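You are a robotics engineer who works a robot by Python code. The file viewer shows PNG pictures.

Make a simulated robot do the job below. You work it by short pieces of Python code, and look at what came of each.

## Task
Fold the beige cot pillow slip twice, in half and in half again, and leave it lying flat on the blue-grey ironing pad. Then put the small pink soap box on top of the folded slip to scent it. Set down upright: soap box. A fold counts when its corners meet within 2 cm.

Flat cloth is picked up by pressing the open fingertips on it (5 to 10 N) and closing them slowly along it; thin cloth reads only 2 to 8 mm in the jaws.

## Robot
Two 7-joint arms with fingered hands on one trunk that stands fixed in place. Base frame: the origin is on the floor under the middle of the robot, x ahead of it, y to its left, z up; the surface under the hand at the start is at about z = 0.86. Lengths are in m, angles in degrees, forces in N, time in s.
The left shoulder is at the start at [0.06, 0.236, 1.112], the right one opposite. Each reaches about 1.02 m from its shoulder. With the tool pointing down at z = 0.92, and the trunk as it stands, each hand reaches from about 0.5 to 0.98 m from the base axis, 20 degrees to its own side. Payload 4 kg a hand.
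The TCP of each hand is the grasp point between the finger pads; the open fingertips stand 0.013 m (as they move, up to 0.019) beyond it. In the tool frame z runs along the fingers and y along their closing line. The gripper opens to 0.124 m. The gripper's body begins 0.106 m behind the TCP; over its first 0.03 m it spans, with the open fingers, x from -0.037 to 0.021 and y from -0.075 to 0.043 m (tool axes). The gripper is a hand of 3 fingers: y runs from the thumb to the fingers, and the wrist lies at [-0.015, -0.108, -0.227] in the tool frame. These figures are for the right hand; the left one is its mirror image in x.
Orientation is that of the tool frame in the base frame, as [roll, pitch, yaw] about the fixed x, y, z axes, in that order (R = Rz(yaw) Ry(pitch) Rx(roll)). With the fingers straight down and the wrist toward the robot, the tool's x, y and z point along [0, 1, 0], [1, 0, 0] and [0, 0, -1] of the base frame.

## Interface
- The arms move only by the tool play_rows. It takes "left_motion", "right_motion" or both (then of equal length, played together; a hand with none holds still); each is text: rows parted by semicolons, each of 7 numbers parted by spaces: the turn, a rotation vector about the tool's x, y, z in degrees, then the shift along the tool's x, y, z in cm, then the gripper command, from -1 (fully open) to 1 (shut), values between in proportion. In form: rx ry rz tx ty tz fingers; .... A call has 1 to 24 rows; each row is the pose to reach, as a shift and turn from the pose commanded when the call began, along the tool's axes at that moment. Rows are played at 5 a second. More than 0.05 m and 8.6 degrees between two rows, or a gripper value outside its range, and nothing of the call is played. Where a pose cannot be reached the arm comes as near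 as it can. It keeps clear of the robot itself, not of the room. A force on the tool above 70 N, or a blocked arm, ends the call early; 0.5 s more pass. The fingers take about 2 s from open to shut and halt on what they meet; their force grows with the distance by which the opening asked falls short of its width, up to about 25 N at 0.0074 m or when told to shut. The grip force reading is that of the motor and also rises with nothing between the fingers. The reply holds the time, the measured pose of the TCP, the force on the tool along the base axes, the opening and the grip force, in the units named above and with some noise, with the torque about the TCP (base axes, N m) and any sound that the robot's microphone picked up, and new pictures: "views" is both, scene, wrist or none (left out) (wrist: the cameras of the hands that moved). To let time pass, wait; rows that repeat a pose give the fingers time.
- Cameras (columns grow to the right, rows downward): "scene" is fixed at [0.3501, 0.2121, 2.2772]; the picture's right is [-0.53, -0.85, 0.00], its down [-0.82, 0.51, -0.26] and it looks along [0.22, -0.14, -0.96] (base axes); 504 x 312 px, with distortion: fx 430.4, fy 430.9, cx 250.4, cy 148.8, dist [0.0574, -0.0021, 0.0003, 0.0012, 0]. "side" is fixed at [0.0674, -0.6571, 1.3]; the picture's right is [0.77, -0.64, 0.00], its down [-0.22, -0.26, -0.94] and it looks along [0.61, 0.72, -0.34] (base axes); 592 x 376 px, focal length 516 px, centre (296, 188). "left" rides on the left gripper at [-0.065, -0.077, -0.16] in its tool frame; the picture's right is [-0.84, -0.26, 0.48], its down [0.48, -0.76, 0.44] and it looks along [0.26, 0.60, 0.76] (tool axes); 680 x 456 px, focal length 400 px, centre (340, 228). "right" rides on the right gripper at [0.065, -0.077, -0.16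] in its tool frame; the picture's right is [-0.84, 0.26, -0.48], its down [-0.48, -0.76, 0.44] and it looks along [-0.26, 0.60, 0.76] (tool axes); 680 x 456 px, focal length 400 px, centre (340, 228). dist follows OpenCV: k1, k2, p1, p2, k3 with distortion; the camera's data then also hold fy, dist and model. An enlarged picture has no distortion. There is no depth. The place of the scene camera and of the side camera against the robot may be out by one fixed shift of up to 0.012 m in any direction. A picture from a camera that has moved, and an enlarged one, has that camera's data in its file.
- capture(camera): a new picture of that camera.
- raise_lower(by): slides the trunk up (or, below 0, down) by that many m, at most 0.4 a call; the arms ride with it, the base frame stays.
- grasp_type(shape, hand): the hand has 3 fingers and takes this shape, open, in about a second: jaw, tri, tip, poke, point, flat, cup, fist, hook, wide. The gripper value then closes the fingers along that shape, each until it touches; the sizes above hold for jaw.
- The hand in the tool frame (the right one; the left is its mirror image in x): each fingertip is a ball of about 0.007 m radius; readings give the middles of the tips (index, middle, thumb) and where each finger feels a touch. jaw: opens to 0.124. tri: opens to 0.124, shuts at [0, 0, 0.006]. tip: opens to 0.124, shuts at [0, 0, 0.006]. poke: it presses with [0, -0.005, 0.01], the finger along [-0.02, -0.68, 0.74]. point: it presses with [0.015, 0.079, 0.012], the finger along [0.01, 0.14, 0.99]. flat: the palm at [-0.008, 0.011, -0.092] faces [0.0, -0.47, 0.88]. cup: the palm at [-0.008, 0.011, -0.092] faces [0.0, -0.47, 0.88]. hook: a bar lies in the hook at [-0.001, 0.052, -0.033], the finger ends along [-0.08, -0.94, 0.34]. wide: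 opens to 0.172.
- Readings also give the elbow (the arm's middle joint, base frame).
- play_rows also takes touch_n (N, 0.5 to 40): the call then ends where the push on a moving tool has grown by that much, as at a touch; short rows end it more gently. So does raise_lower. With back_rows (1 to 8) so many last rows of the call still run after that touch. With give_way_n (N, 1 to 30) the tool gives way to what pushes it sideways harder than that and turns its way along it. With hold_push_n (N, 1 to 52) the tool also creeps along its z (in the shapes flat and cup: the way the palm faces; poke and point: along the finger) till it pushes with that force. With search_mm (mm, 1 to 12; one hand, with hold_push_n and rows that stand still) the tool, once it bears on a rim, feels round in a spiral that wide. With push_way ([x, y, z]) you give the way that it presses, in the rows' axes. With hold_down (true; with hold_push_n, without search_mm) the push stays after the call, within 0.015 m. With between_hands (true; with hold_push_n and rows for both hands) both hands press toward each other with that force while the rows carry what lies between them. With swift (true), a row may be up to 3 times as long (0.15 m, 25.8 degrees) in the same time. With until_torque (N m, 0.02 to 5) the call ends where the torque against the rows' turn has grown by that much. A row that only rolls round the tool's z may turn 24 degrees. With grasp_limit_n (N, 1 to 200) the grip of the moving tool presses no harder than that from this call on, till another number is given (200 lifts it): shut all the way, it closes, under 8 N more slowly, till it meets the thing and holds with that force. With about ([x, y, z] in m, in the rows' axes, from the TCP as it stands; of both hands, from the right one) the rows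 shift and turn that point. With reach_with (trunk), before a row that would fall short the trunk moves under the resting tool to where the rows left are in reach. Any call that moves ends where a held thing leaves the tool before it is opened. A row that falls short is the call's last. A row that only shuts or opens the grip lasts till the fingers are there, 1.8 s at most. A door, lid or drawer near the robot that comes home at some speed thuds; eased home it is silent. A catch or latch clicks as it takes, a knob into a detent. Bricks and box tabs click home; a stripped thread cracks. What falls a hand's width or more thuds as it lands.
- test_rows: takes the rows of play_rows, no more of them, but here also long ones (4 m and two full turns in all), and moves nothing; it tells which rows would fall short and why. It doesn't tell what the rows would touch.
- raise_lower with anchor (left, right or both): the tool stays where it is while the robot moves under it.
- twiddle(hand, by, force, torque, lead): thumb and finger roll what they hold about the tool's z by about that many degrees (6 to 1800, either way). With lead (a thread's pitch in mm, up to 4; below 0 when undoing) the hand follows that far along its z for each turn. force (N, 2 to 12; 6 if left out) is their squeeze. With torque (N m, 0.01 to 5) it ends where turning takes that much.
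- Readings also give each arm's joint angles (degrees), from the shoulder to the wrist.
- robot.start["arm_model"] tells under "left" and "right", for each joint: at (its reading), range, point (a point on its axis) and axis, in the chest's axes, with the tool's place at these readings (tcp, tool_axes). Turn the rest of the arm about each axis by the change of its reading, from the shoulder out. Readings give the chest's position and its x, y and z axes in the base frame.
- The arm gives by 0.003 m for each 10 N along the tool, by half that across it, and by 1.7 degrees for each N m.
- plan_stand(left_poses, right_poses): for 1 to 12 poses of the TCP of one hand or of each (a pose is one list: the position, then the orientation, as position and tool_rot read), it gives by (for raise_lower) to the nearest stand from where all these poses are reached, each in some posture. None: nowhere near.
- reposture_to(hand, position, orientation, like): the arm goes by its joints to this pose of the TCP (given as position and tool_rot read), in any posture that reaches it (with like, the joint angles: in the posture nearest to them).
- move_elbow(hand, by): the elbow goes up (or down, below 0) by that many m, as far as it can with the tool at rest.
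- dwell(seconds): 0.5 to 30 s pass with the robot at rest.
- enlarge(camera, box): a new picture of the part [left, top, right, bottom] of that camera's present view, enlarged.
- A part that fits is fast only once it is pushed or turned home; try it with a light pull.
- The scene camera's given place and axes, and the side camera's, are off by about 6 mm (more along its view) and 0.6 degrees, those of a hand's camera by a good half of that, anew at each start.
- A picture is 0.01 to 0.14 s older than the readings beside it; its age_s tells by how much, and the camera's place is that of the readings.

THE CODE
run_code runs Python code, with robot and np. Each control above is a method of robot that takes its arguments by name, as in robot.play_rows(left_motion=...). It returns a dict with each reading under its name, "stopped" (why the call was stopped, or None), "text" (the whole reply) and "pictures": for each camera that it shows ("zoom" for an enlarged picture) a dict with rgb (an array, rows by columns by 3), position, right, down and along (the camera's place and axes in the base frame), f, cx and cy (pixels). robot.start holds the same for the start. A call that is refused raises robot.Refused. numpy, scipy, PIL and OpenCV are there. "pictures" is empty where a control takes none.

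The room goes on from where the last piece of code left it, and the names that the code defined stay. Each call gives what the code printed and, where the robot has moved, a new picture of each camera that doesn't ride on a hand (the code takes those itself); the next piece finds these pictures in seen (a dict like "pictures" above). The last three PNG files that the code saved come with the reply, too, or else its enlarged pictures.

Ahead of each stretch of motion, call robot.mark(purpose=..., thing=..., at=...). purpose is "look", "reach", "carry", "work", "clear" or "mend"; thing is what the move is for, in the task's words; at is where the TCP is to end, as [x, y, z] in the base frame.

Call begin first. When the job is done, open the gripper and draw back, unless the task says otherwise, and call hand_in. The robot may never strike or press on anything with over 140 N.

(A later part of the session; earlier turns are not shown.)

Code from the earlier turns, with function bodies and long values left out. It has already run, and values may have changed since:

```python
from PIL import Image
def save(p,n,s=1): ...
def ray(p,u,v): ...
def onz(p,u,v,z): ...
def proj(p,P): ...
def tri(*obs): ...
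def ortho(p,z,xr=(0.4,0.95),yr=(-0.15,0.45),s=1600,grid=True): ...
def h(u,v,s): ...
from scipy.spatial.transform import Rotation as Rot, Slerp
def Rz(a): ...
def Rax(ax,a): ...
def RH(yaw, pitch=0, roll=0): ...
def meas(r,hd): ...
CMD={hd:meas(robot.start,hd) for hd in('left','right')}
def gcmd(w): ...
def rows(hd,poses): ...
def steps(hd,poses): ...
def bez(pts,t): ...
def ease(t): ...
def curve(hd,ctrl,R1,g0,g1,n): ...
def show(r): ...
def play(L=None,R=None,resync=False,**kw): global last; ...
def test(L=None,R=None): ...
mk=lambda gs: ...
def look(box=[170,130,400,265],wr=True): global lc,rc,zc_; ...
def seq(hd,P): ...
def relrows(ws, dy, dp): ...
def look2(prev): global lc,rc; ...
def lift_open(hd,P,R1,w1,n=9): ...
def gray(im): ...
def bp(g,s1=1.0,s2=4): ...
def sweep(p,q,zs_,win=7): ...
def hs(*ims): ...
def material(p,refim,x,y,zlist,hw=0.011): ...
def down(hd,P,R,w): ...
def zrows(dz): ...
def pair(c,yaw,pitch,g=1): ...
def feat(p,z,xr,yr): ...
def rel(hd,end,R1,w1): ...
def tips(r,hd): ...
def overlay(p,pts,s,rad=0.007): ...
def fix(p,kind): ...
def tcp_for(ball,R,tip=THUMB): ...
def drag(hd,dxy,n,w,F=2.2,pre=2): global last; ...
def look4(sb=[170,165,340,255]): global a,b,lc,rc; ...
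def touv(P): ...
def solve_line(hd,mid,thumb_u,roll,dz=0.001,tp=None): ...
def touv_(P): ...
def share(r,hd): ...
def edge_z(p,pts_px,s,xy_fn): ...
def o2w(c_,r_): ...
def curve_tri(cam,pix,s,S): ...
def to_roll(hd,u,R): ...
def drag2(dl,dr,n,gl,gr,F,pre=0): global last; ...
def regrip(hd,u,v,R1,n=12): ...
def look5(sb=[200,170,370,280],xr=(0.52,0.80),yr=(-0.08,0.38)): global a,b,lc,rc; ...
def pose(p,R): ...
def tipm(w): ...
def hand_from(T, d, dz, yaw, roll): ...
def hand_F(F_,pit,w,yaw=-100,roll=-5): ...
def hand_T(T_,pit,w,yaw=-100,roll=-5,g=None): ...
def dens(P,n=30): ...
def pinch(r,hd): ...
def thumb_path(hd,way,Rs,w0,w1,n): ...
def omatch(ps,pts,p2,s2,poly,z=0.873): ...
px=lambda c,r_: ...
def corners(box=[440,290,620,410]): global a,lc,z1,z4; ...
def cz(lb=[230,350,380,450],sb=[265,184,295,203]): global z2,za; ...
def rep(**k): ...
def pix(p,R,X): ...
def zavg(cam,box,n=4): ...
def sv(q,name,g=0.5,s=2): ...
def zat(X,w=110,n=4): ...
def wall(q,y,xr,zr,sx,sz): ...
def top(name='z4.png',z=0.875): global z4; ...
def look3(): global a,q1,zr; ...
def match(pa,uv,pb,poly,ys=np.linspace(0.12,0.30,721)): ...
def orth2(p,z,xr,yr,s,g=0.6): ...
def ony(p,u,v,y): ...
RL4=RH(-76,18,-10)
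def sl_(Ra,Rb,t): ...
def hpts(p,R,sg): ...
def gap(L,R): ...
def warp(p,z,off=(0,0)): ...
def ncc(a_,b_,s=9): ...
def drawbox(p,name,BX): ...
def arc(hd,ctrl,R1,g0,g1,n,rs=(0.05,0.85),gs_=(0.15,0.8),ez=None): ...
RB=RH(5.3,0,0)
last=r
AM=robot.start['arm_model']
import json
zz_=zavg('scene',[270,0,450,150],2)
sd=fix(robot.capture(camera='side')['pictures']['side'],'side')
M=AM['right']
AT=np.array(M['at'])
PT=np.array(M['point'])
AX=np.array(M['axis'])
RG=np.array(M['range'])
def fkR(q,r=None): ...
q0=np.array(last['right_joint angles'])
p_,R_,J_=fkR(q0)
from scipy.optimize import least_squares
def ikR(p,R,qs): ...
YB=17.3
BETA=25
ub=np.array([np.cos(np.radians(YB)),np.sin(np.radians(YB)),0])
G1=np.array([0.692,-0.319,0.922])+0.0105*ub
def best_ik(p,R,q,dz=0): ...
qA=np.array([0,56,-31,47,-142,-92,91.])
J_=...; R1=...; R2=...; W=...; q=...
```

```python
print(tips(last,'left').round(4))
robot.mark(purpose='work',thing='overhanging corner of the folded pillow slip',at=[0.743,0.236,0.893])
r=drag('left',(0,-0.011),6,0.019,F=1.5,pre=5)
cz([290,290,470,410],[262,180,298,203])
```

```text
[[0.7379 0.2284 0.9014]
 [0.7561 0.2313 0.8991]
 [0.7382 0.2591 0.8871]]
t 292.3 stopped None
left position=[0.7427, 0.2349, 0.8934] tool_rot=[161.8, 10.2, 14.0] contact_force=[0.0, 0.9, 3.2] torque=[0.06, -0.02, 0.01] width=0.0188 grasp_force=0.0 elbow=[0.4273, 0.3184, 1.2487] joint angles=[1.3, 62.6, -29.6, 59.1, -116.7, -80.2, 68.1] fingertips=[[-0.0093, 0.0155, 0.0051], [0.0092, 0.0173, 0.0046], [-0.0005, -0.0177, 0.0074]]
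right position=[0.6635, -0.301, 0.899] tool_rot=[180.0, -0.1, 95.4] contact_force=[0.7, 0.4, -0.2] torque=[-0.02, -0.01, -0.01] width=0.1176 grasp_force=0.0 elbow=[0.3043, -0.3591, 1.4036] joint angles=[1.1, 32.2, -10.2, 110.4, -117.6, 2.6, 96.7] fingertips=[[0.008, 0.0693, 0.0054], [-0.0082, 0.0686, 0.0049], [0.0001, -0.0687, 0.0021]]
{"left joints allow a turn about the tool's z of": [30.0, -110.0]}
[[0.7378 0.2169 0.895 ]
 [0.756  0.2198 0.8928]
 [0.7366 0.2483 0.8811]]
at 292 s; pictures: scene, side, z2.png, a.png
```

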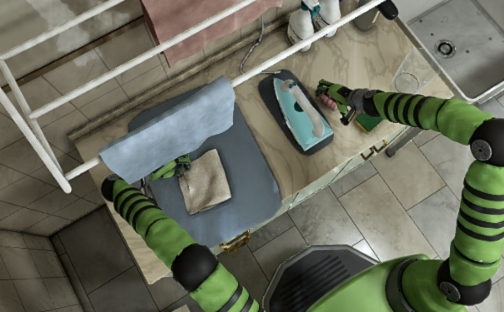

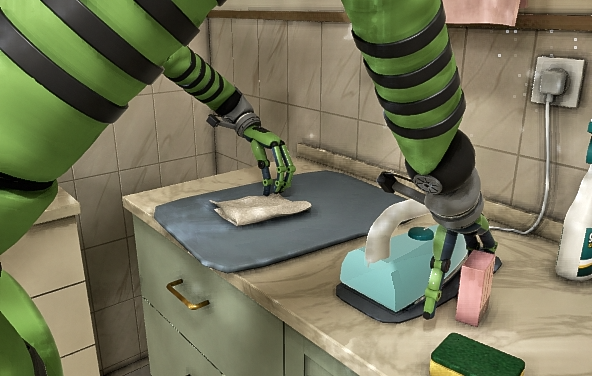

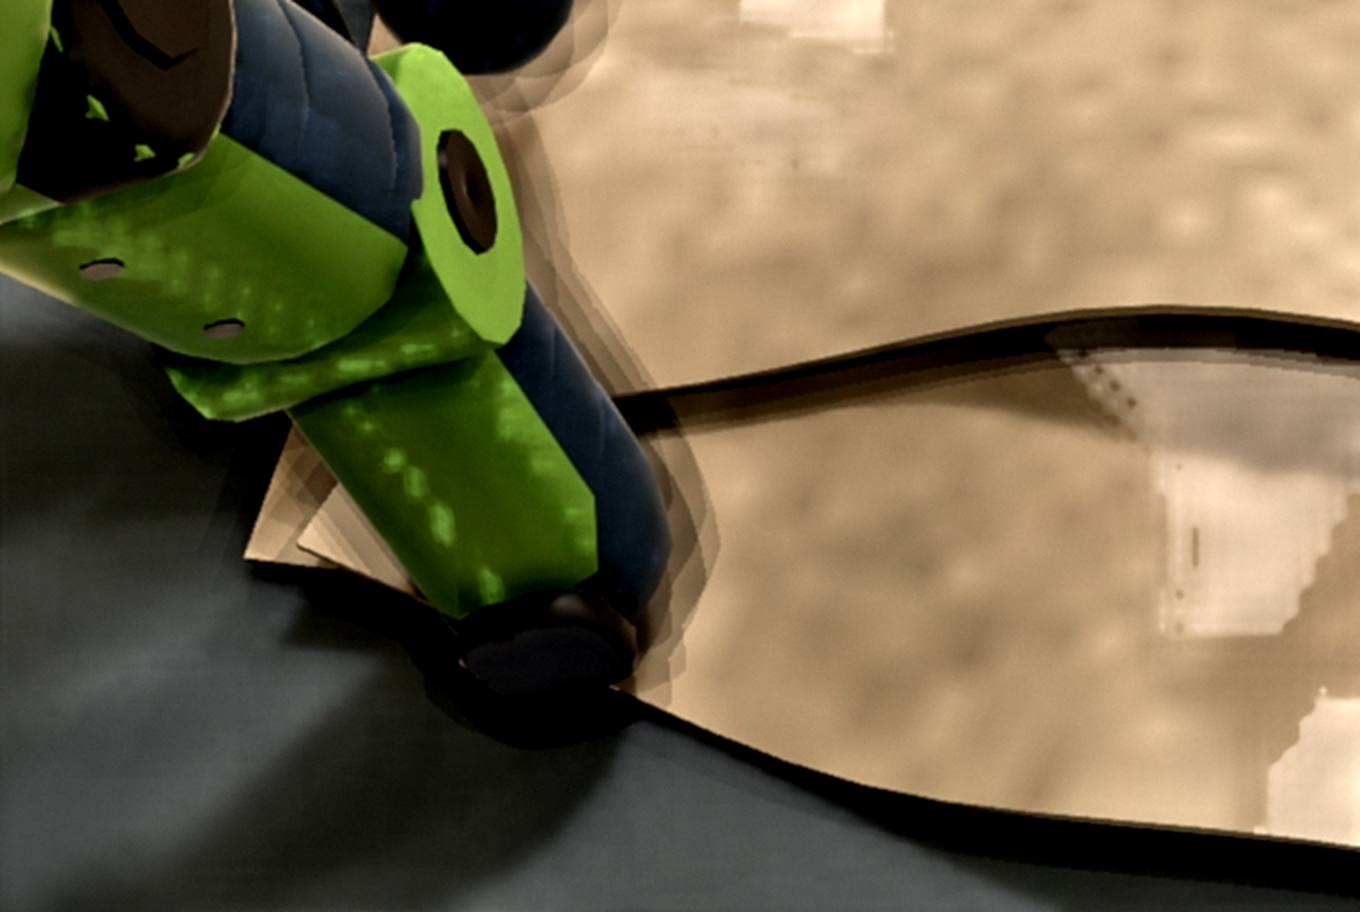

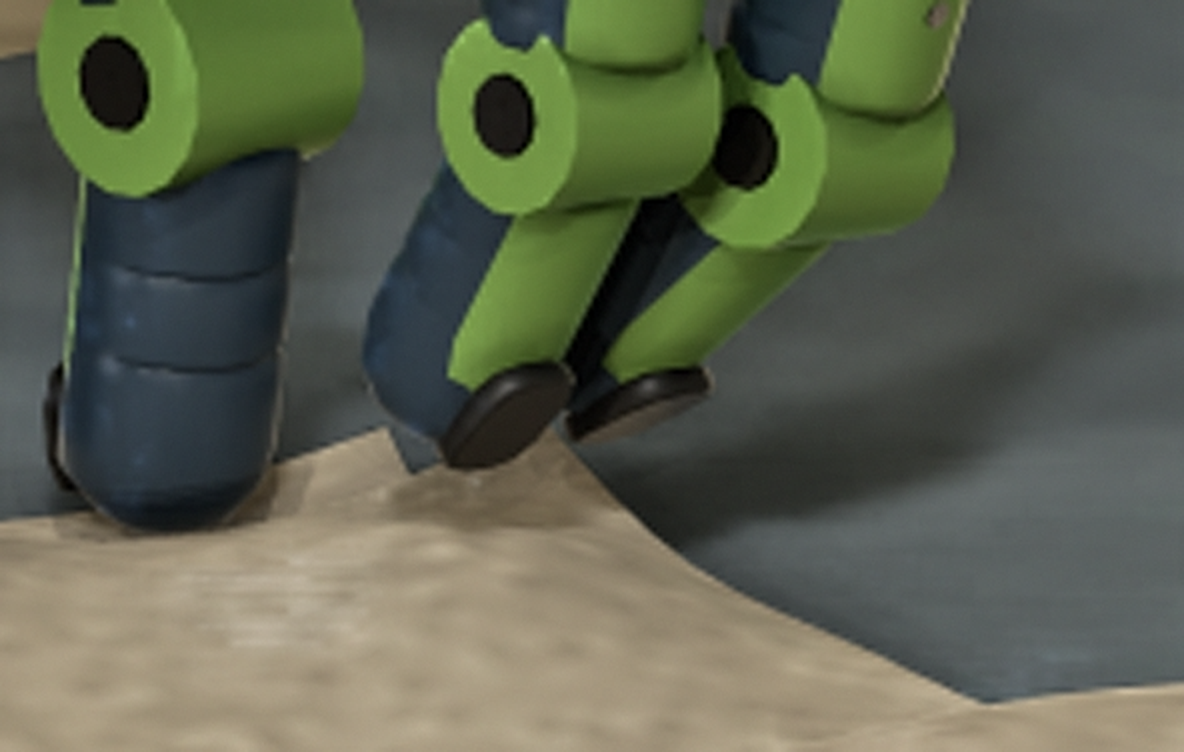

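```python
rep(TL=(244,557,0.874),TR=(298,546,386,427))
CMD['left']=meas(last,'left'); CMD['right']=meas(last,'right')
RB=CMD['right'][1]
Lp=thumb_path('left',[(0.738,0.253,0.897),(0.745,0.275,0.910),(0.751,0.30,0.915)],[RL4,RL4,RL4],0.019,0.019,14)
Rp=arc('right',[(0.682,-0.300,0.903),(0.688,-0.305,0.94),(0.692,-0.315,0.992)],RB,-1,-1,14)
robot.mark(purpose='mend',thing='small pink soap box, tipped on its end',at=[0.692,-0.315,0.992])
r=play(L=Lp,R=Rp,touch_n=6)
cz([325,275,445,355],[262,180,298,203])
```

```text
TL [0.761  0.2438 0.874 ]
TR [0.7553 0.2456 0.8773]
TL TR 0.0068
t 297.0 stopped None
left position=[0.7571, 0.2869, 0.9284] tool_rot=[162.1, 10.0, 14.1] contact_force=[0.0, -0.1, -0.6] torque=[-0.02, 0.02, 0.01] width=0.0189 grasp_force=0.0 elbow=[0.4272, 0.3387, 1.228] joint angles=[5.6, 63.9, -30.8, 47.9, -117.8, -87.3, 73.4] fingertips=[[-0.0093, 0.0155, 0.0051], [0.0092, 0.0173, 0.0046], [0.0001, -0.0172, 0.0079]]
right position=[0.6894, -0.3169, 0.9926] tool_rot=[180.0, -0.1, 95.3] contact_force=[0.2, -0.7, 0.1] torque=[0.0, 0.0, 0.01] width=0.1176 grasp_force=0.1 elbow=[0.2877, -0.2553, 1.4395] joint angles=[-28.7, 34.2, -48.0, 102.6, -127.3, -19.0, 117.4] fingertips=[[0.008, 0.0693, 0.0054], [-0.0082, 0.0686, 0.0049], [0.0001, -0.0687, 0.0021]]
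{"left joints allow a turn about the tool's z of": [20.0, -110.0], "right joints allow a turn about the tool's z of": [50.0, -150.0]}
at 297 s; pictures: scene, side, z2.png, a.png
```

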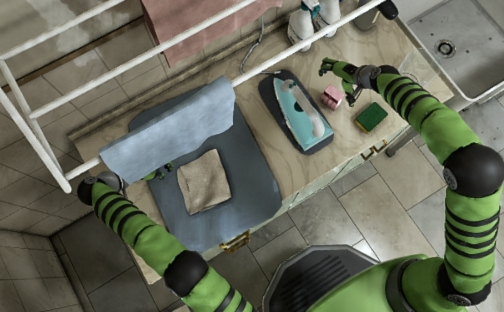

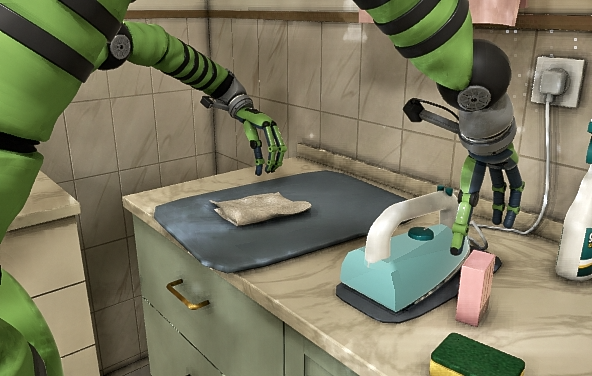

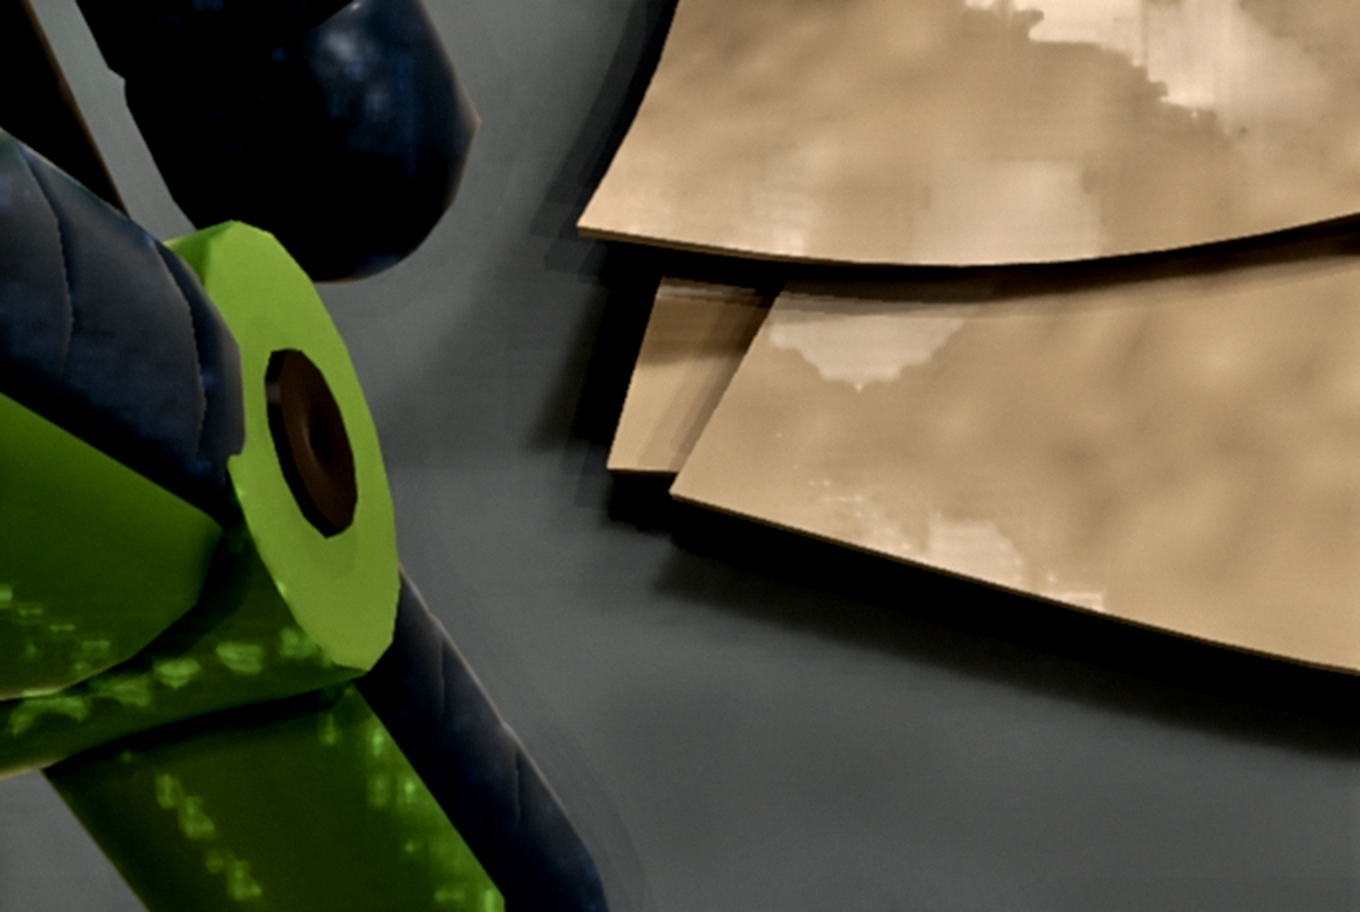

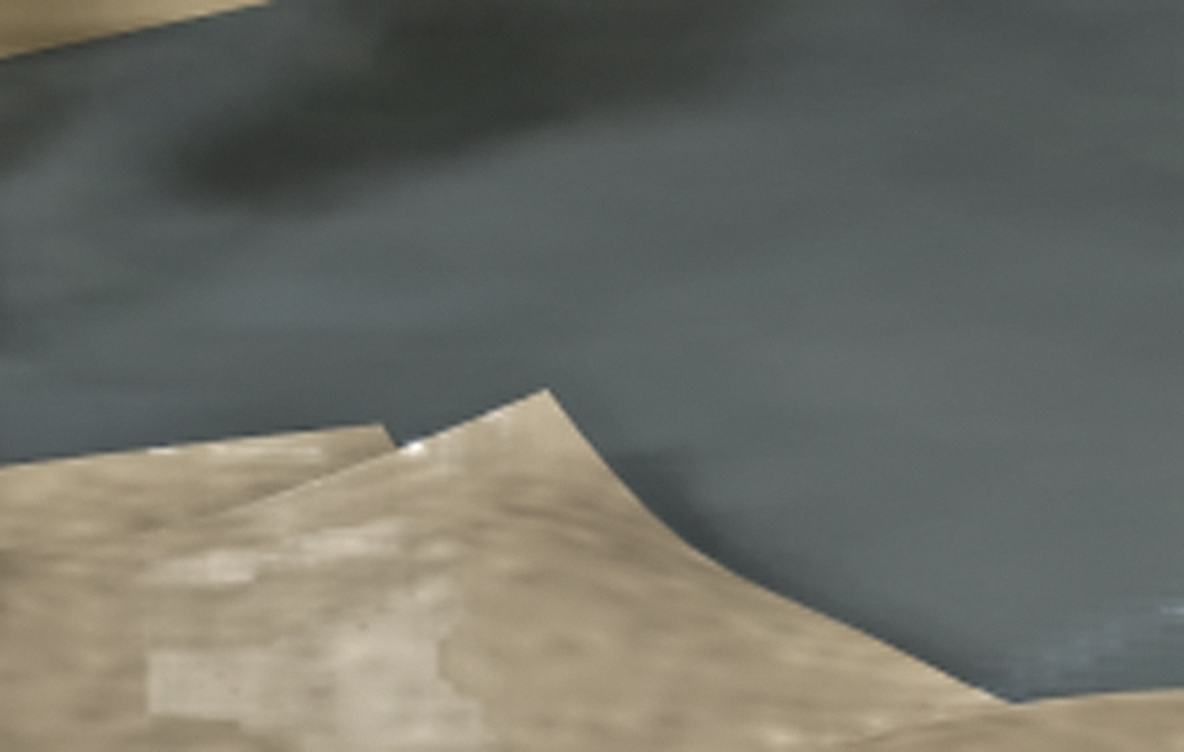

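```python
P_=rep(TL=(608,468,0.8737),BR=(578,227,547,388),TR=(670,494,382,424))
for k in P_: print(k,'to est. BL',round(float(np.linalg.norm(P_[k]-[0.754,0.2365,0.8725])),4))
rcq=fix(robot.capture(camera='right')['pictures']['right'],'right')
vb=np.array([-ub[1],ub[0],0]); cb=np.array([0.692,-0.319,0])
BX2=np.array([cb+i*0.0295*ub+j*0.0157*vb+[0,0,z] for z in (0.86,0.9495) for i,j in ((-1,-1),(1,-1),(1,1),(-1,1))])
drawbox(rcq,'r.png',BX2)
CMD['right']=meas(last,'right')
R1=RH(104,-3,18); R1h=RH(104,-3,6)
C1=cb+0.011*ub+[0,0,0.9165]; G1=C1-0.0062*R1[:,2]; H1=G1+0.012*ub+[0,0,0.068]; print(G1.round(4),H1.round(4))
Rp=arc('right',[(0.69,-0.335,1.015),(0.712,-0.335,1.015),H1],R1h,-1,gcmd(0.062),20,rs=(0,1),gs_=(0.0,0.5))
Rd=[(H1+(G1-H1)*t,sl_(R1h,R1,min(1,t*1.3)),gcmd(0.062)) for t in (0.3,0.6,0.8,1)]
test(R=Rp+Rd)
q=np.array(last['right_joint angles'])
for p,R,g in (Rp[4::5]+Rd):
    q,e=ikR(np.array(p,float),R,q); J_=fkR(q)[2]; print(np.round(p,3),q.round(0),round(e,1),'elbow',J_[3].round(2),'wrist',J_[5].round(3))
```

```text
TL [0.7615 0.2458 0.8737]
BR [0.7615 0.235  0.8815]
TR [0.7574 0.2494 0.8757]
TL BR 0.0133
TL TR 0.0058
BR TR 0.016
TL to est. BL 0.012
BR to est. BL 0.0118
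TR to est. BL 0.0137
[ 0.7043 -0.315   0.9224] [ 0.7157 -0.3114  0.9904]
R steps [0.021 6.177]
every row is in reach
right fingertips at the last pose, as now bent (base frame): [[0.679, -0.251, 0.916], [0.695, -0.247, 0.911], [0.723, -0.382, 0.923]]
[ 0.691 -0.324  1.002] [ -20.   34.  -42.   95. -130.  -34.  102.] 0.0 elbow [ 0.3  -0.29  1.43] wrist [ 0.607 -0.384  1.231]
[ 0.704 -0.329  1.009] [ -10.   40.  -36.   78. -137.  -60.   86.] 0.0 elbow [ 0.34 -0.31  1.39] wrist [ 0.668 -0.422  1.24 ]
[ 0.713 -0.319  0.999] [  -4.   51.  -31.   59. -143.  -82.   72.] 0.0 elbow [ 0.39 -0.31  1.32] wrist [ 0.737 -0.417  1.229]
[ 0.716 -0.311  0.99 ] [  -1.   58.  -29.   45. -148.  -97.   61.] 0.0 elbow [ 0.42 -0.31  1.28] wrist [ 0.777 -0.395  1.22 ]
[ 0.712 -0.312  0.97 ] [   0.   63.  -29.   39. -149. -101.   65.] 0.0 elbow [ 0.43 -0.3   1.25] wrist [ 0.792 -0.391  1.195]
[ 0.709 -0.314  0.95 ] [   2.   69.  -29.   31. -149. -106.   68.] 0.0 elbow [ 0.44 -0.31  1.21] wrist [ 0.806 -0.388  1.169]
[ 0.707 -0.314  0.936] [   4.   73.  -29.   25. -148. -110.   71.] 0.0 elbow [ 0.45 -0.31  1.18] wrist [ 0.813 -0.386  1.152]
[ 0.704 -0.315  0.922] [   4.   72.  -29.   28. -149. -108.   69.] 0.0 elbow [ 0.45 -0.31  1.18] wrist [ 0.811 -0.387  1.138]
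at 297 s; pictures: scene, side, r.png
```

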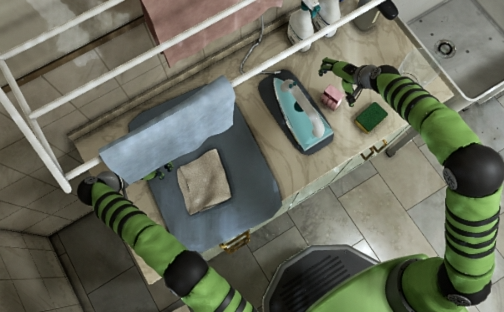

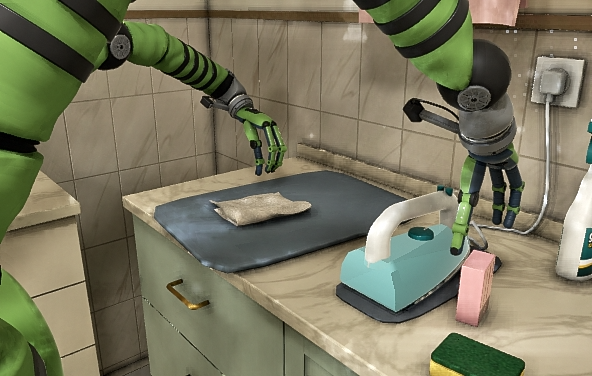

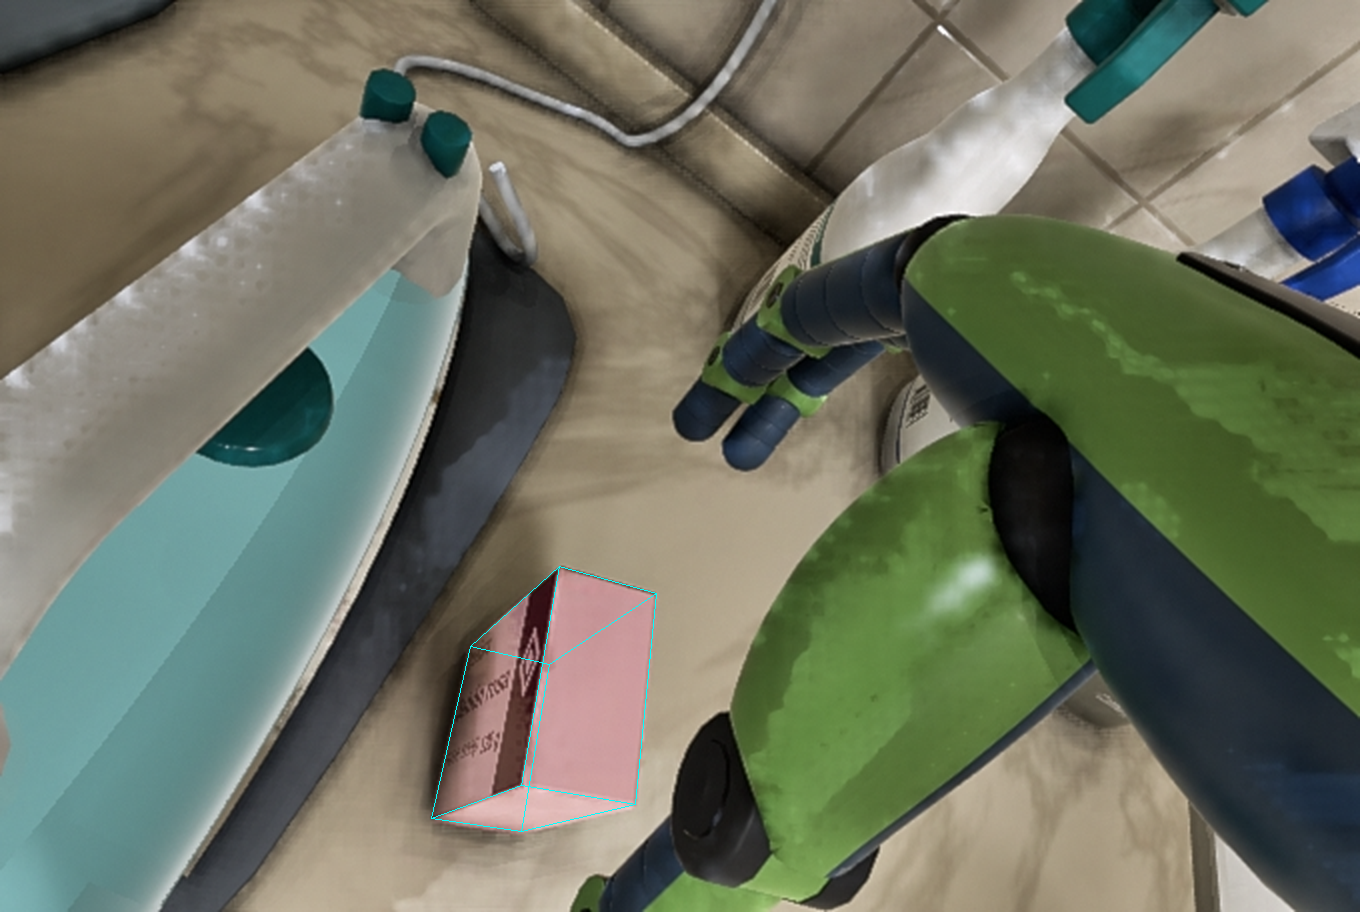

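```python
zq=zavg('scene',[280,0,360,50],4); sv(zq,'z1.png',0.9)
print(zq['rgb'].shape)
sv(sd,'s.png',1.0,2) if False else None
zs_b=zavg('side',[490,80,592,290],2); sv(zs_b,'a.png',1.0)
```

```text
(313, 504, 3)
at 297 s; pictures: z1.png, a.png
```

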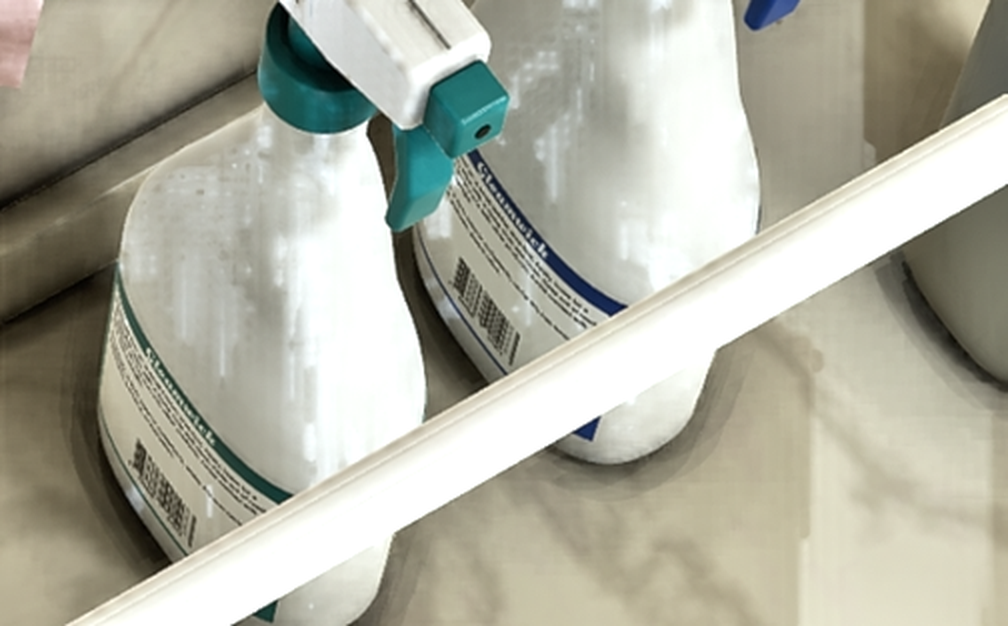

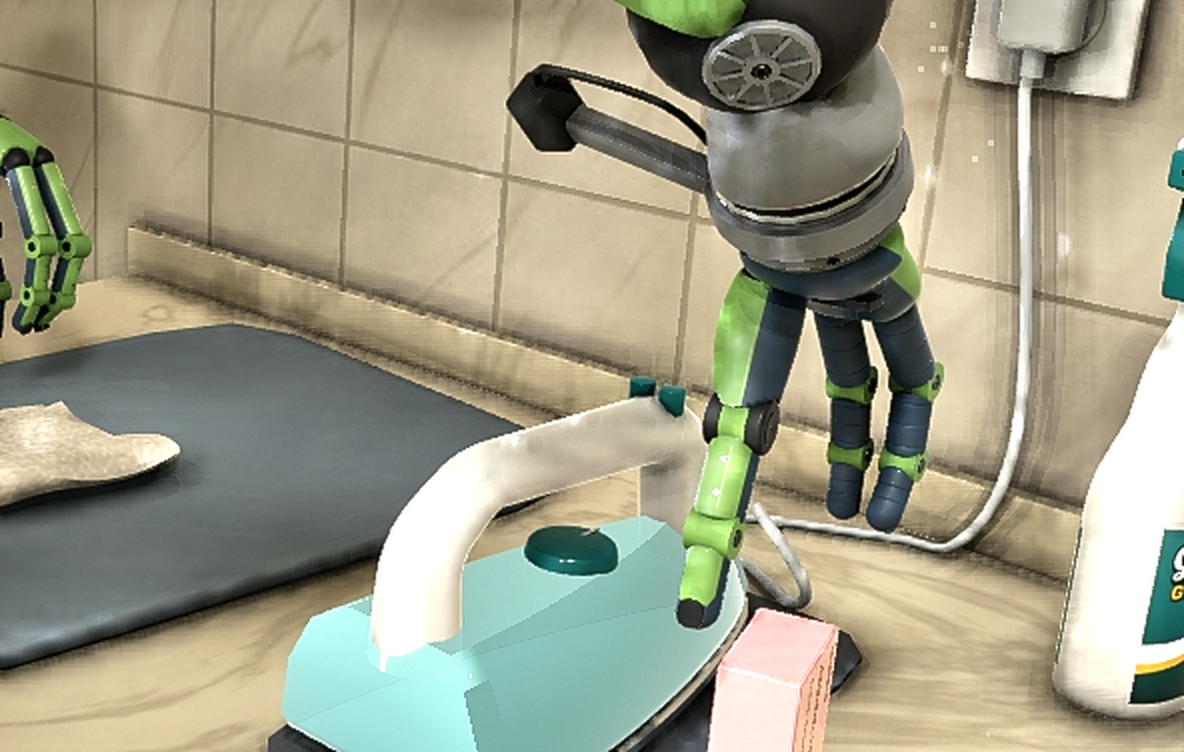

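```python
Nz=tri((zq,484/2,131/2),(zs_b,1172/2,172/2)); print('nozzle',Nz)
print('trigger tip',tri((zq,398/2,222/2),(rcq,1080/2,110/2)))
print('button',tri((zs_b,672/2,388/2),(rcq,448/2,125/2)))
for p,R,g in Rd+[Rp[-1]]:
    w=p+R@np.array([-0.015,-0.108,-0.227]); f=p+R@np.array([-0.015,-0.065,-0.17])
    print(w.round(3),round(float(np.linalg.norm(w-Nz[0])),3),f.round(3),round(float(np.linalg.norm(f-Nz[0])),3))
```

```text
nozzle (array([ 0.89057757, -0.36039837,  1.12197654]), [0.0032, 0.0032])
trigger tip (array([ 0.9095799 , -0.36036891,  1.06263327]), [0.0005, 0.0005])
button (array([ 0.7708544 , -0.20757991,  1.0101124 ]), [0.0002, 0.0002])
[ 0.792 -0.392  1.196] 0.127 [ 0.771 -0.355  1.137] 0.12
[ 0.806 -0.388  1.17 ] 0.101 [ 0.781 -0.353  1.113] 0.11
[ 0.813 -0.387  1.152] 0.087 [ 0.786 -0.352  1.096] 0.108
[ 0.811 -0.387  1.139] 0.086 [ 0.784 -0.353  1.082] 0.114
[ 0.777 -0.395  1.22 ] 0.154 [ 0.761 -0.358  1.161] 0.135
at 297 s; pictures: none, as the robot has not moved
```

```python
robot.mark(purpose='mend',thing='small pink soap box, tipped on its end',at=[float(x) for x in G1])
r=play(R=Rp); print(tips(r,'right').round(4))
rcq=fix(robot.capture(camera='right')['pictures']['right'],'right'); drawbox(rcq,'r.png',BX2)
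```

```text
t 301.6 stopped None
left position=[0.7571, 0.2865, 0.9285] tool_rot=[162.1, 10.0, 14.1] contact_force=[-0.9, -0.9, 0.9] torque=[0.0, 0.01, 0.0] width=0.0189 grasp_force=0.0 elbow=[0.4285, 0.3358, 1.2317] joint angles=[5.5, 63.8, -30.8, 48.2, -117.8, -87.3, 73.3] fingertips=[[-0.0093, 0.0155, 0.0051], [0.0092, 0.0173, 0.0046], [0.0001, -0.0172, 0.0079]]
right position=[0.717, -0.3109, 0.9893] tool_rot=[-177.0, -6.1, -165.8] contact_force=[0.4, 1.0, 0.8] torque=[0.01, -0.01, -0.01] width=0.0635 grasp_force=0.1 elbow=[0.4181, -0.3059, 1.275] joint angles=[-1.7, 58.4, -29.0, 44.9, -148.0, -97.2, 61.3] fingertips=[[0.008, 0.0377, 0.0054], [-0.0096, 0.0375, 0.0045], [0.0003, -0.04, 0.0071]]
{"right joints allow a turn about the tool's z of": [140.0, -20.0]}
[[ 0.6994 -0.2768  0.9828]
 [ 0.7165 -0.2727  0.9819]
 [ 0.7261 -0.3502  0.9844]]
at 302 s; pictures: scene, side, r.png
```

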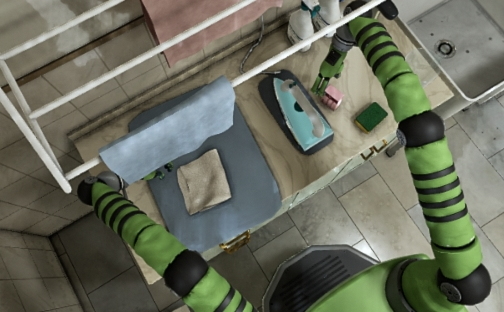

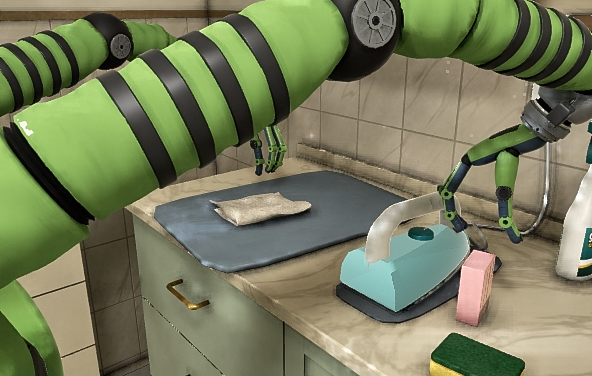

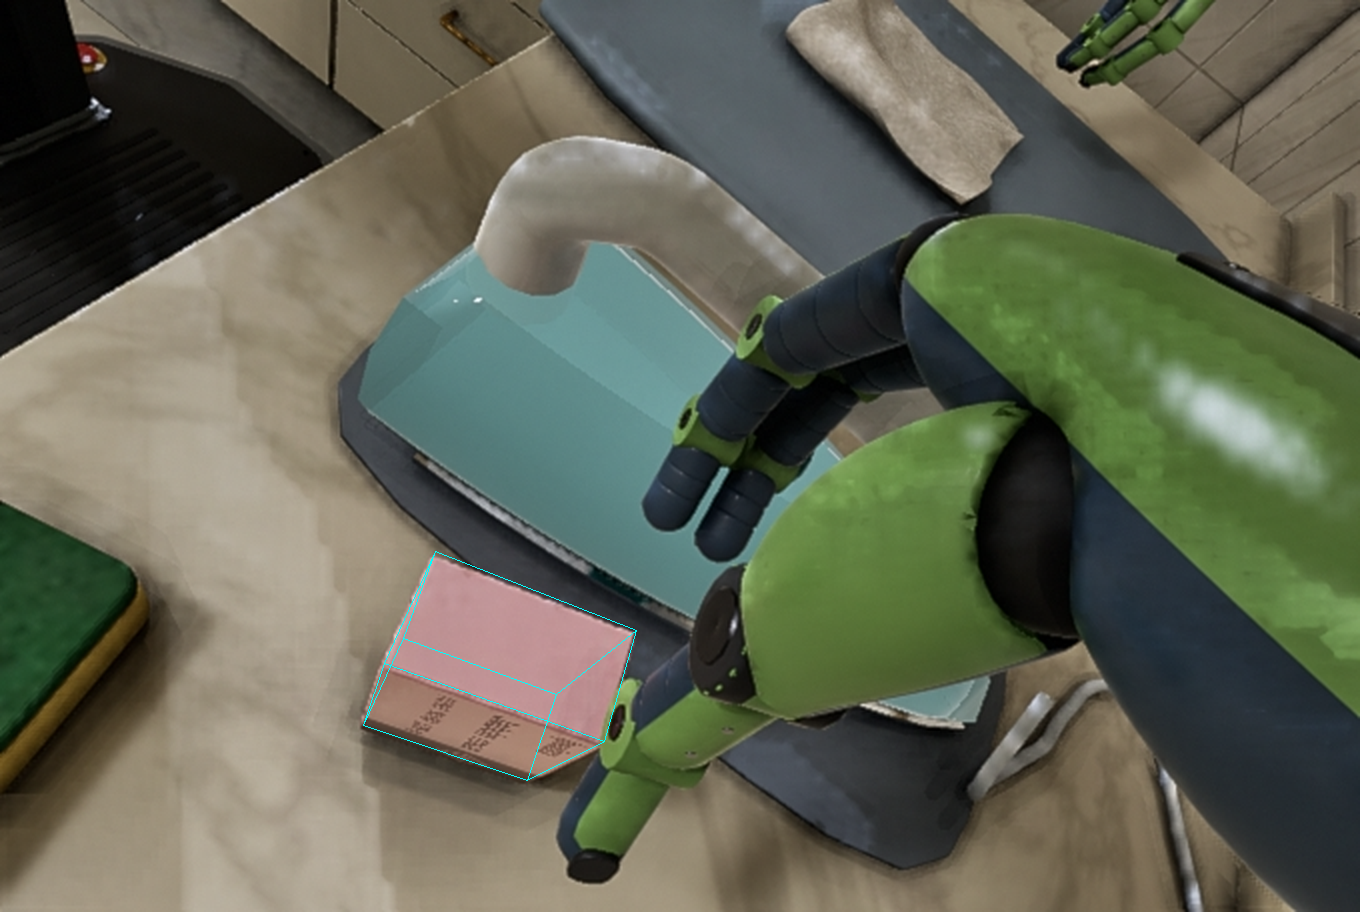

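```python
zq=zavg('scene',[295,0,385,70],2); zq['rgb']=zq['rgb'].astype(np.uint8)
Image.fromarray(ortho(zq,1.2,(0.68,0.90),(-0.50,-0.26),3600)).save('o0.png')
p_,R_=meas(last,'right'); print((p_+R_@np.array([-0.015,-0.108,-0.227])).round(3))
```

```text
[ 0.779 -0.394  1.219]
at 302 s; pictures: o0.png
```

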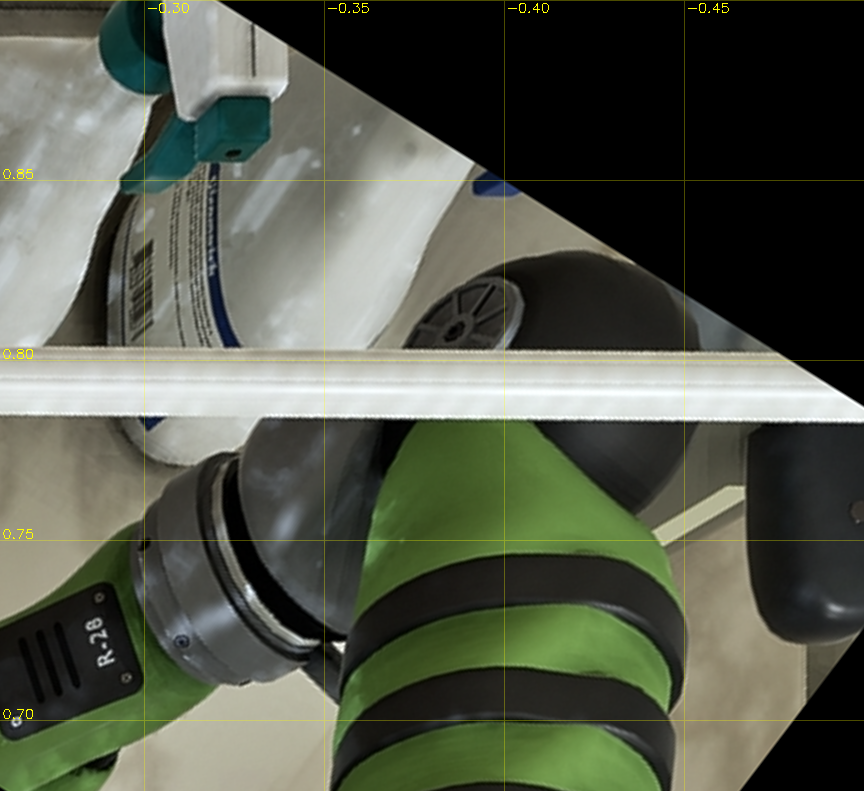

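```python
R1=RH(105,-3,18)
Rd=[(H1+(G1-H1)*ease(i/12),sl_(R1h,R1,ease(i/12)),gcmd(0.062-0.008*ease(i/12))) for i in range(1,13)]
r=play(R=Rd,touch_n=4); print(tips(r,'right').round(4))
T=tips(r,'right'); print('tips in box axes',np.c_[(T-cb)@ub,(T-cb)@vb,T[:,2]].round(4))
if not r['stopped'] and np.linalg.norm(meas(r,'right')[0]-G1)<0.004:
    r=play(R=[(G1,R1,gcmd(0.042)),(G1,R1,gcmd(0.034)),(G1,R1,gcmd(0.028)),(G1,R1,gcmd(0.02)),(G1,R1,1.0),(G1,R1,1.0)],grasp_limit_n=16)
    T=tips(r,'right'); print('tips in box axes',np.c_[(T-cb)@ub,(T-cb)@vb,T[:,2]].round(4))
rcq=fix(robot.capture(camera='right')['pictures']['right'],'right'); drawbox(rcq,'r.png',BX2)
sb=zavg('side',[400,200,580,345],2); drawbox(sb,'a.png',BX2)
```

```text
t 306.0 stopped None
left position=[0.7572, 0.2865, 0.9284] tool_rot=[162.1, 10.0, 14.1] contact_force=[-0.1, 0.3, -0.6] torque=[-0.02, 0.02, 0.03] width=0.0189 grasp_force=0.0 elbow=[0.4285, 0.3358, 1.2317] joint angles=[5.5, 63.8, -30.8, 48.2, -117.8, -87.3, 73.3] fingertips=[[-0.0093, 0.0155, 0.0051], [0.0092, 0.0173, 0.0046], [0.0001, -0.0172, 0.0079]]
right position=[0.7065, -0.3144, 0.9211] tool_rot=[-176.9, -18.0, -165.0] contact_force=[0.6, 0.2, 0.1] torque=[-0.01, 0.02, -0.03] width=0.0536 grasp_force=0.0 elbow=[0.4474, -0.305, 1.1816] joint angles=[3.0, 72.4, -30.1, 27.9, -147.9, -108.3, 68.3] fingertips=[[0.007, 0.0343, 0.0049], [-0.0092, 0.034, 0.0038], [-0.0009, -0.0349, 0.0069]]
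{"right joints allow a turn about the tool's z of": [140.0, 0.0]}
[[ 0.6893 -0.2838  0.9168]
 [ 0.7045 -0.28    0.9129]
 [ 0.7149 -0.3486  0.9161]]
tips in box axes [[ 0.0078  0.0344  0.9168]
 [ 0.0236  0.0335  0.9129]
 [ 0.0131 -0.0351  0.9161]]
t 307.6 stopped None
left position=[0.7571, 0.2867, 0.9284] tool_rot=[162.1, 10.0, 14.1] contact_force=[0.1, -0.5, 0.2] torque=[0.01, 0.03, 0.03] width=0.0189 grasp_force=0.1 elbow=[0.4285, 0.3358, 1.2317] joint angles=[5.5, 63.8, -30.8, 48.1, -117.8, -87.3, 73.3] fingertips=[[-0.0093, 0.0155, 0.0051], [0.0092, 0.0173, 0.0046], [0.0001, -0.0172, 0.0079]]
right position=[0.706, -0.3141, 0.9214] tool_rot=[-177.0, -18.0, -165.0] contact_force=[-0.1, 0.8, 1.1] torque=[0.11, 0.02, -0.03] width=0.0362 grasp_force=16.0 elbow=[0.4474, -0.302, 1.1852] joint angles=[3.0, 72.2, -30.1, 28.2, -147.9, -108.2, 68.2] fingertips=[[0.0083, 0.0277, 0.0049], [-0.0094, 0.0283, 0.0053], [0.0002, -0.0219, 0.0072]]
{'left_mean force': [-0.02, 0.13, 0.18], 'right_mean force': [-0.22, 0.47, 0.19], 'right_touch': [[0.0075, 0.0236, 0.0041], [-0.0084, 0.0244, 0.0044], [0.0033, -0.0051, -0.016]], "right joints allow a turn about the tool's z of": [140.0, 0.0]}
tips in box axes [[ 0.0061  0.0283  0.9179]
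 [ 0.0228  0.0282  0.9121]
 [ 0.0119 -0.0216  0.9157]]
at 308 s; pictures: scene, side, r.png, a.png
```

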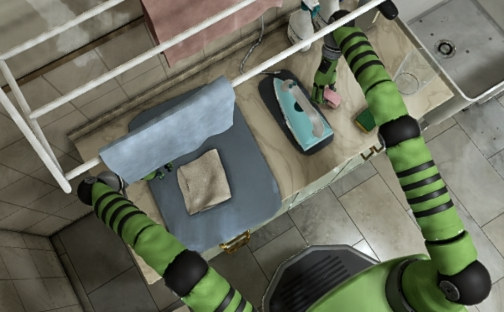

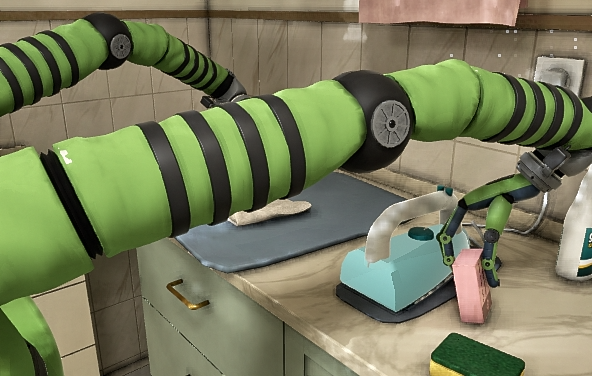

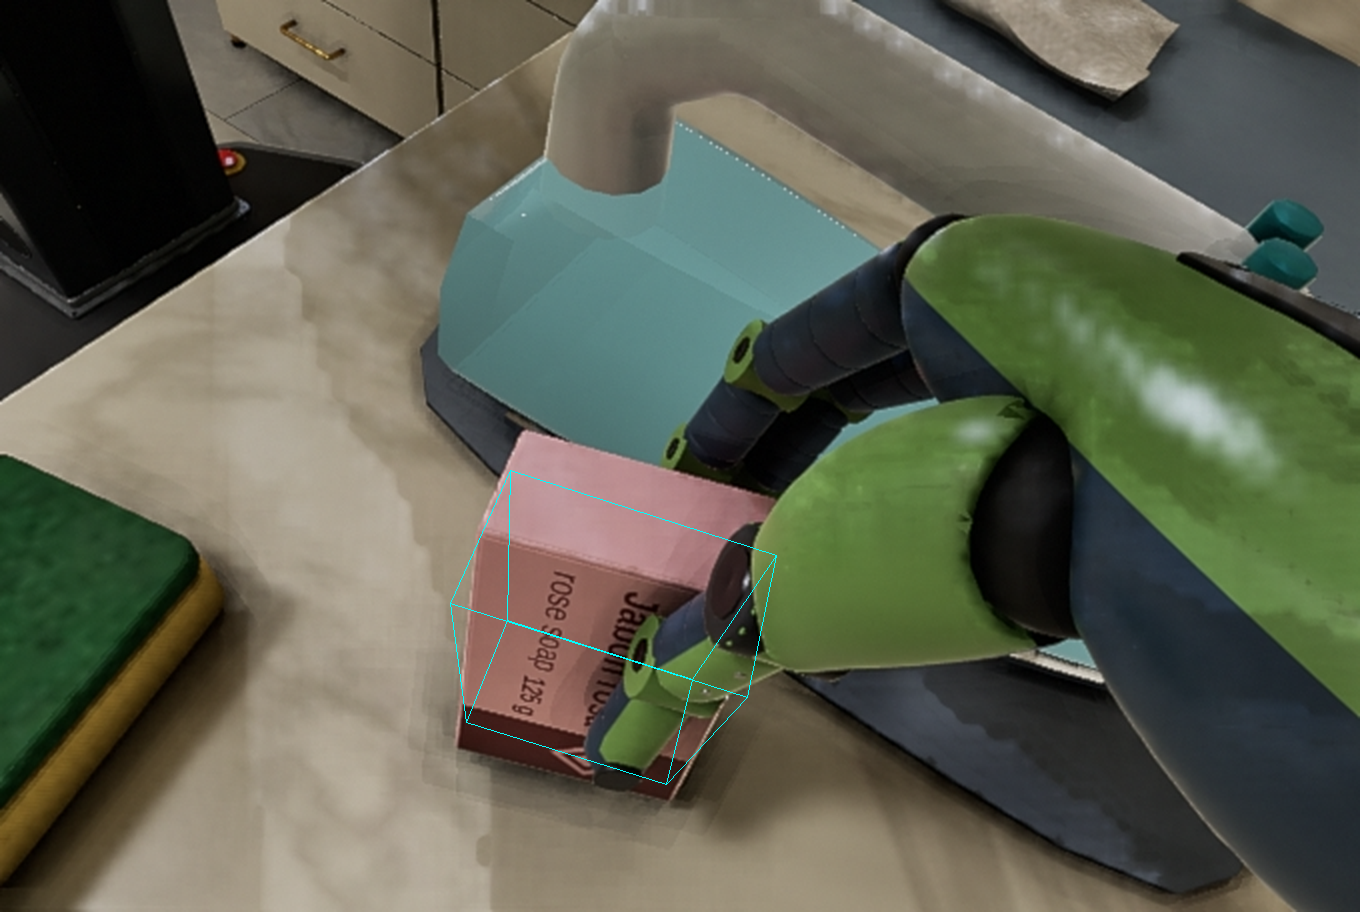

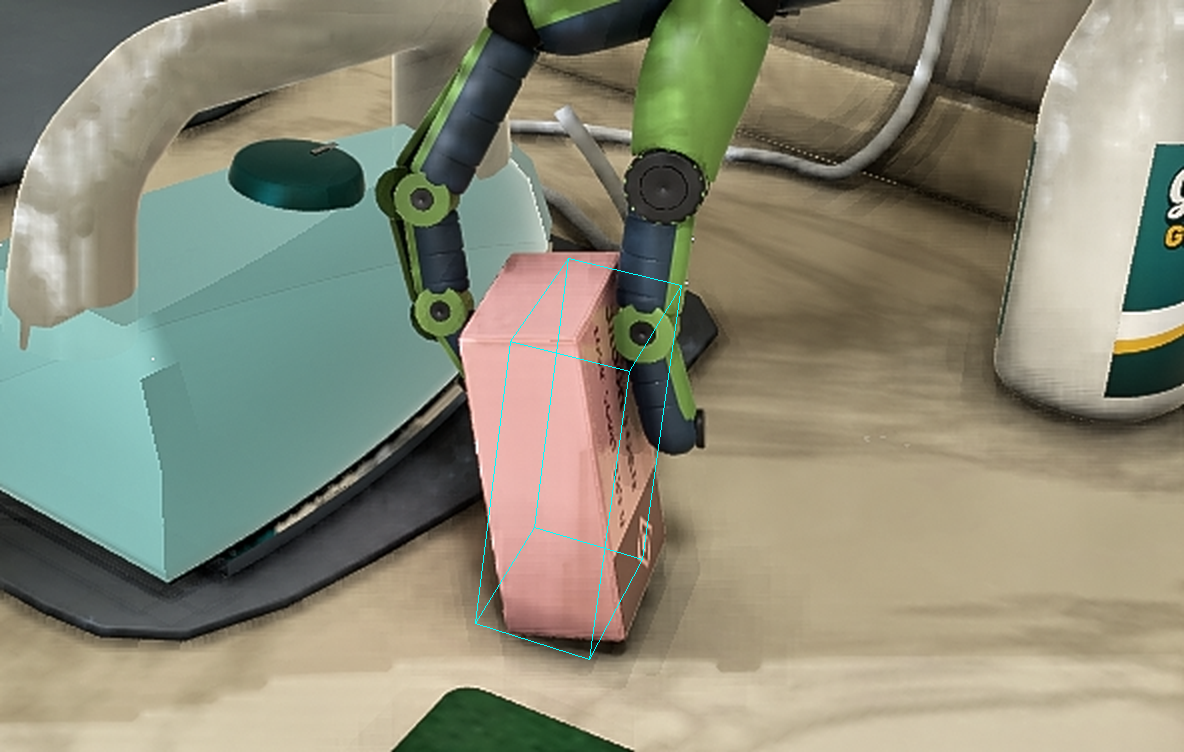

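```python
CMD['right']=(G1,R1)
R3=RH(103,0,-15)
Rp=arc('right',[G1+[0,-0.003,0.04],(0.70,-0.325,0.99),(0.70,-0.32,1.04)],R3,1,1,12,rs=(0.08,1))
q=np.array(last['right_joint angles'])
for p,R,g in Rp[::2]+Rp[-1:]:
    q,e=ikR(np.array(p,float),R,q); print(np.round(p,3),q.round(0),round(e,1))
robot.mark(purpose='carry',thing='small pink soap box',at=[0.69,0.205,0.92])
r=play(R=Rp)
rcq=fix(robot.capture(camera='right')['pictures']['right'],'right'); sv(rcq,'r.png',0.8)
sd=fix(robot.capture(camera='side')['pictures']['side'],'side'); c=proj(sd,meas(r,'right')[0]-[0,0,0.015]); print(c)
sb=zavg('side',[int(c[0])-85,int(c[1])-60,min(592,int(c[0])+85),int(c[1])+55],2); sv(sb,'a.png',1.0)
```

```text
[ 0.704 -0.315  0.928] [   3.   72.  -30.   28. -148. -109.   69.] 0.0
[ 0.704 -0.317  0.946] [   1.   66.  -30.   38. -148. -103.   64.] 0.0
[ 0.703 -0.32   0.969] [  -2.   58.  -30.   50. -147.  -95.   58.] 0.0
[ 0.701 -0.321  0.993] [  -3.   51.  -30.   59. -146.  -88.   53.] 0.0
[ 0.7   -0.322  1.016] [  -4.   45.  -29.   66. -145.  -83.   48.] 0.0
[ 0.7   -0.321  1.034] [  -4.   41.  -28.   71. -143.  -79.   44.] 0.0
[ 0.7  -0.32  1.04] [  -4.   39.  -28.   72. -142.  -78.   42.] 0.0
t 311.2 stopped None
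left position=[0.7572, 0.2864, 0.9284] tool_rot=[162.1, 10.0, 14.1] contact_force=[0.5, 0.4, -0.9] torque=[-0.01, 0.0, 0.01] width=0.0189 grasp_force=0.1 elbow=[0.4285, 0.3358, 1.2317] joint angles=[5.5, 63.8, -30.8, 48.0, -117.8, -87.3, 73.3] fingertips=[[-0.0093, 0.0155, 0.0051], [0.0092, 0.0173, 0.0046], [0.0001, -0.0172, 0.0079]]
right position=[0.7001, -0.32, 1.0389] tool_rot=[-180.0, 14.8, -166.7] contact_force=[0.0, -0.2, -1.5] torque=[0.01, 0.02, 0.01] width=0.0354 grasp_force=15.9 elbow=[0.3369, -0.3335, 1.38] joint angles=[-3.8, 39.2, -27.5, 72.1, -142.6, -78.0, 42.4] fingertips=[[0.0082, 0.0281, 0.0048], [-0.009, 0.0278, 0.0062], [-0.001, -0.0212, 0.0093]]
{'right_touch': [[0.0078, 0.0229, 0.0037], [-0.0091, 0.0233, 0.0045], [0.002, -0.0052, -0.0155]], "right joints allow a turn about the tool's z of": [100.0, -230.0]}
[489.26270765 211.05440742]
at 311 s; pictures: scene, side, r.png, a.png
```

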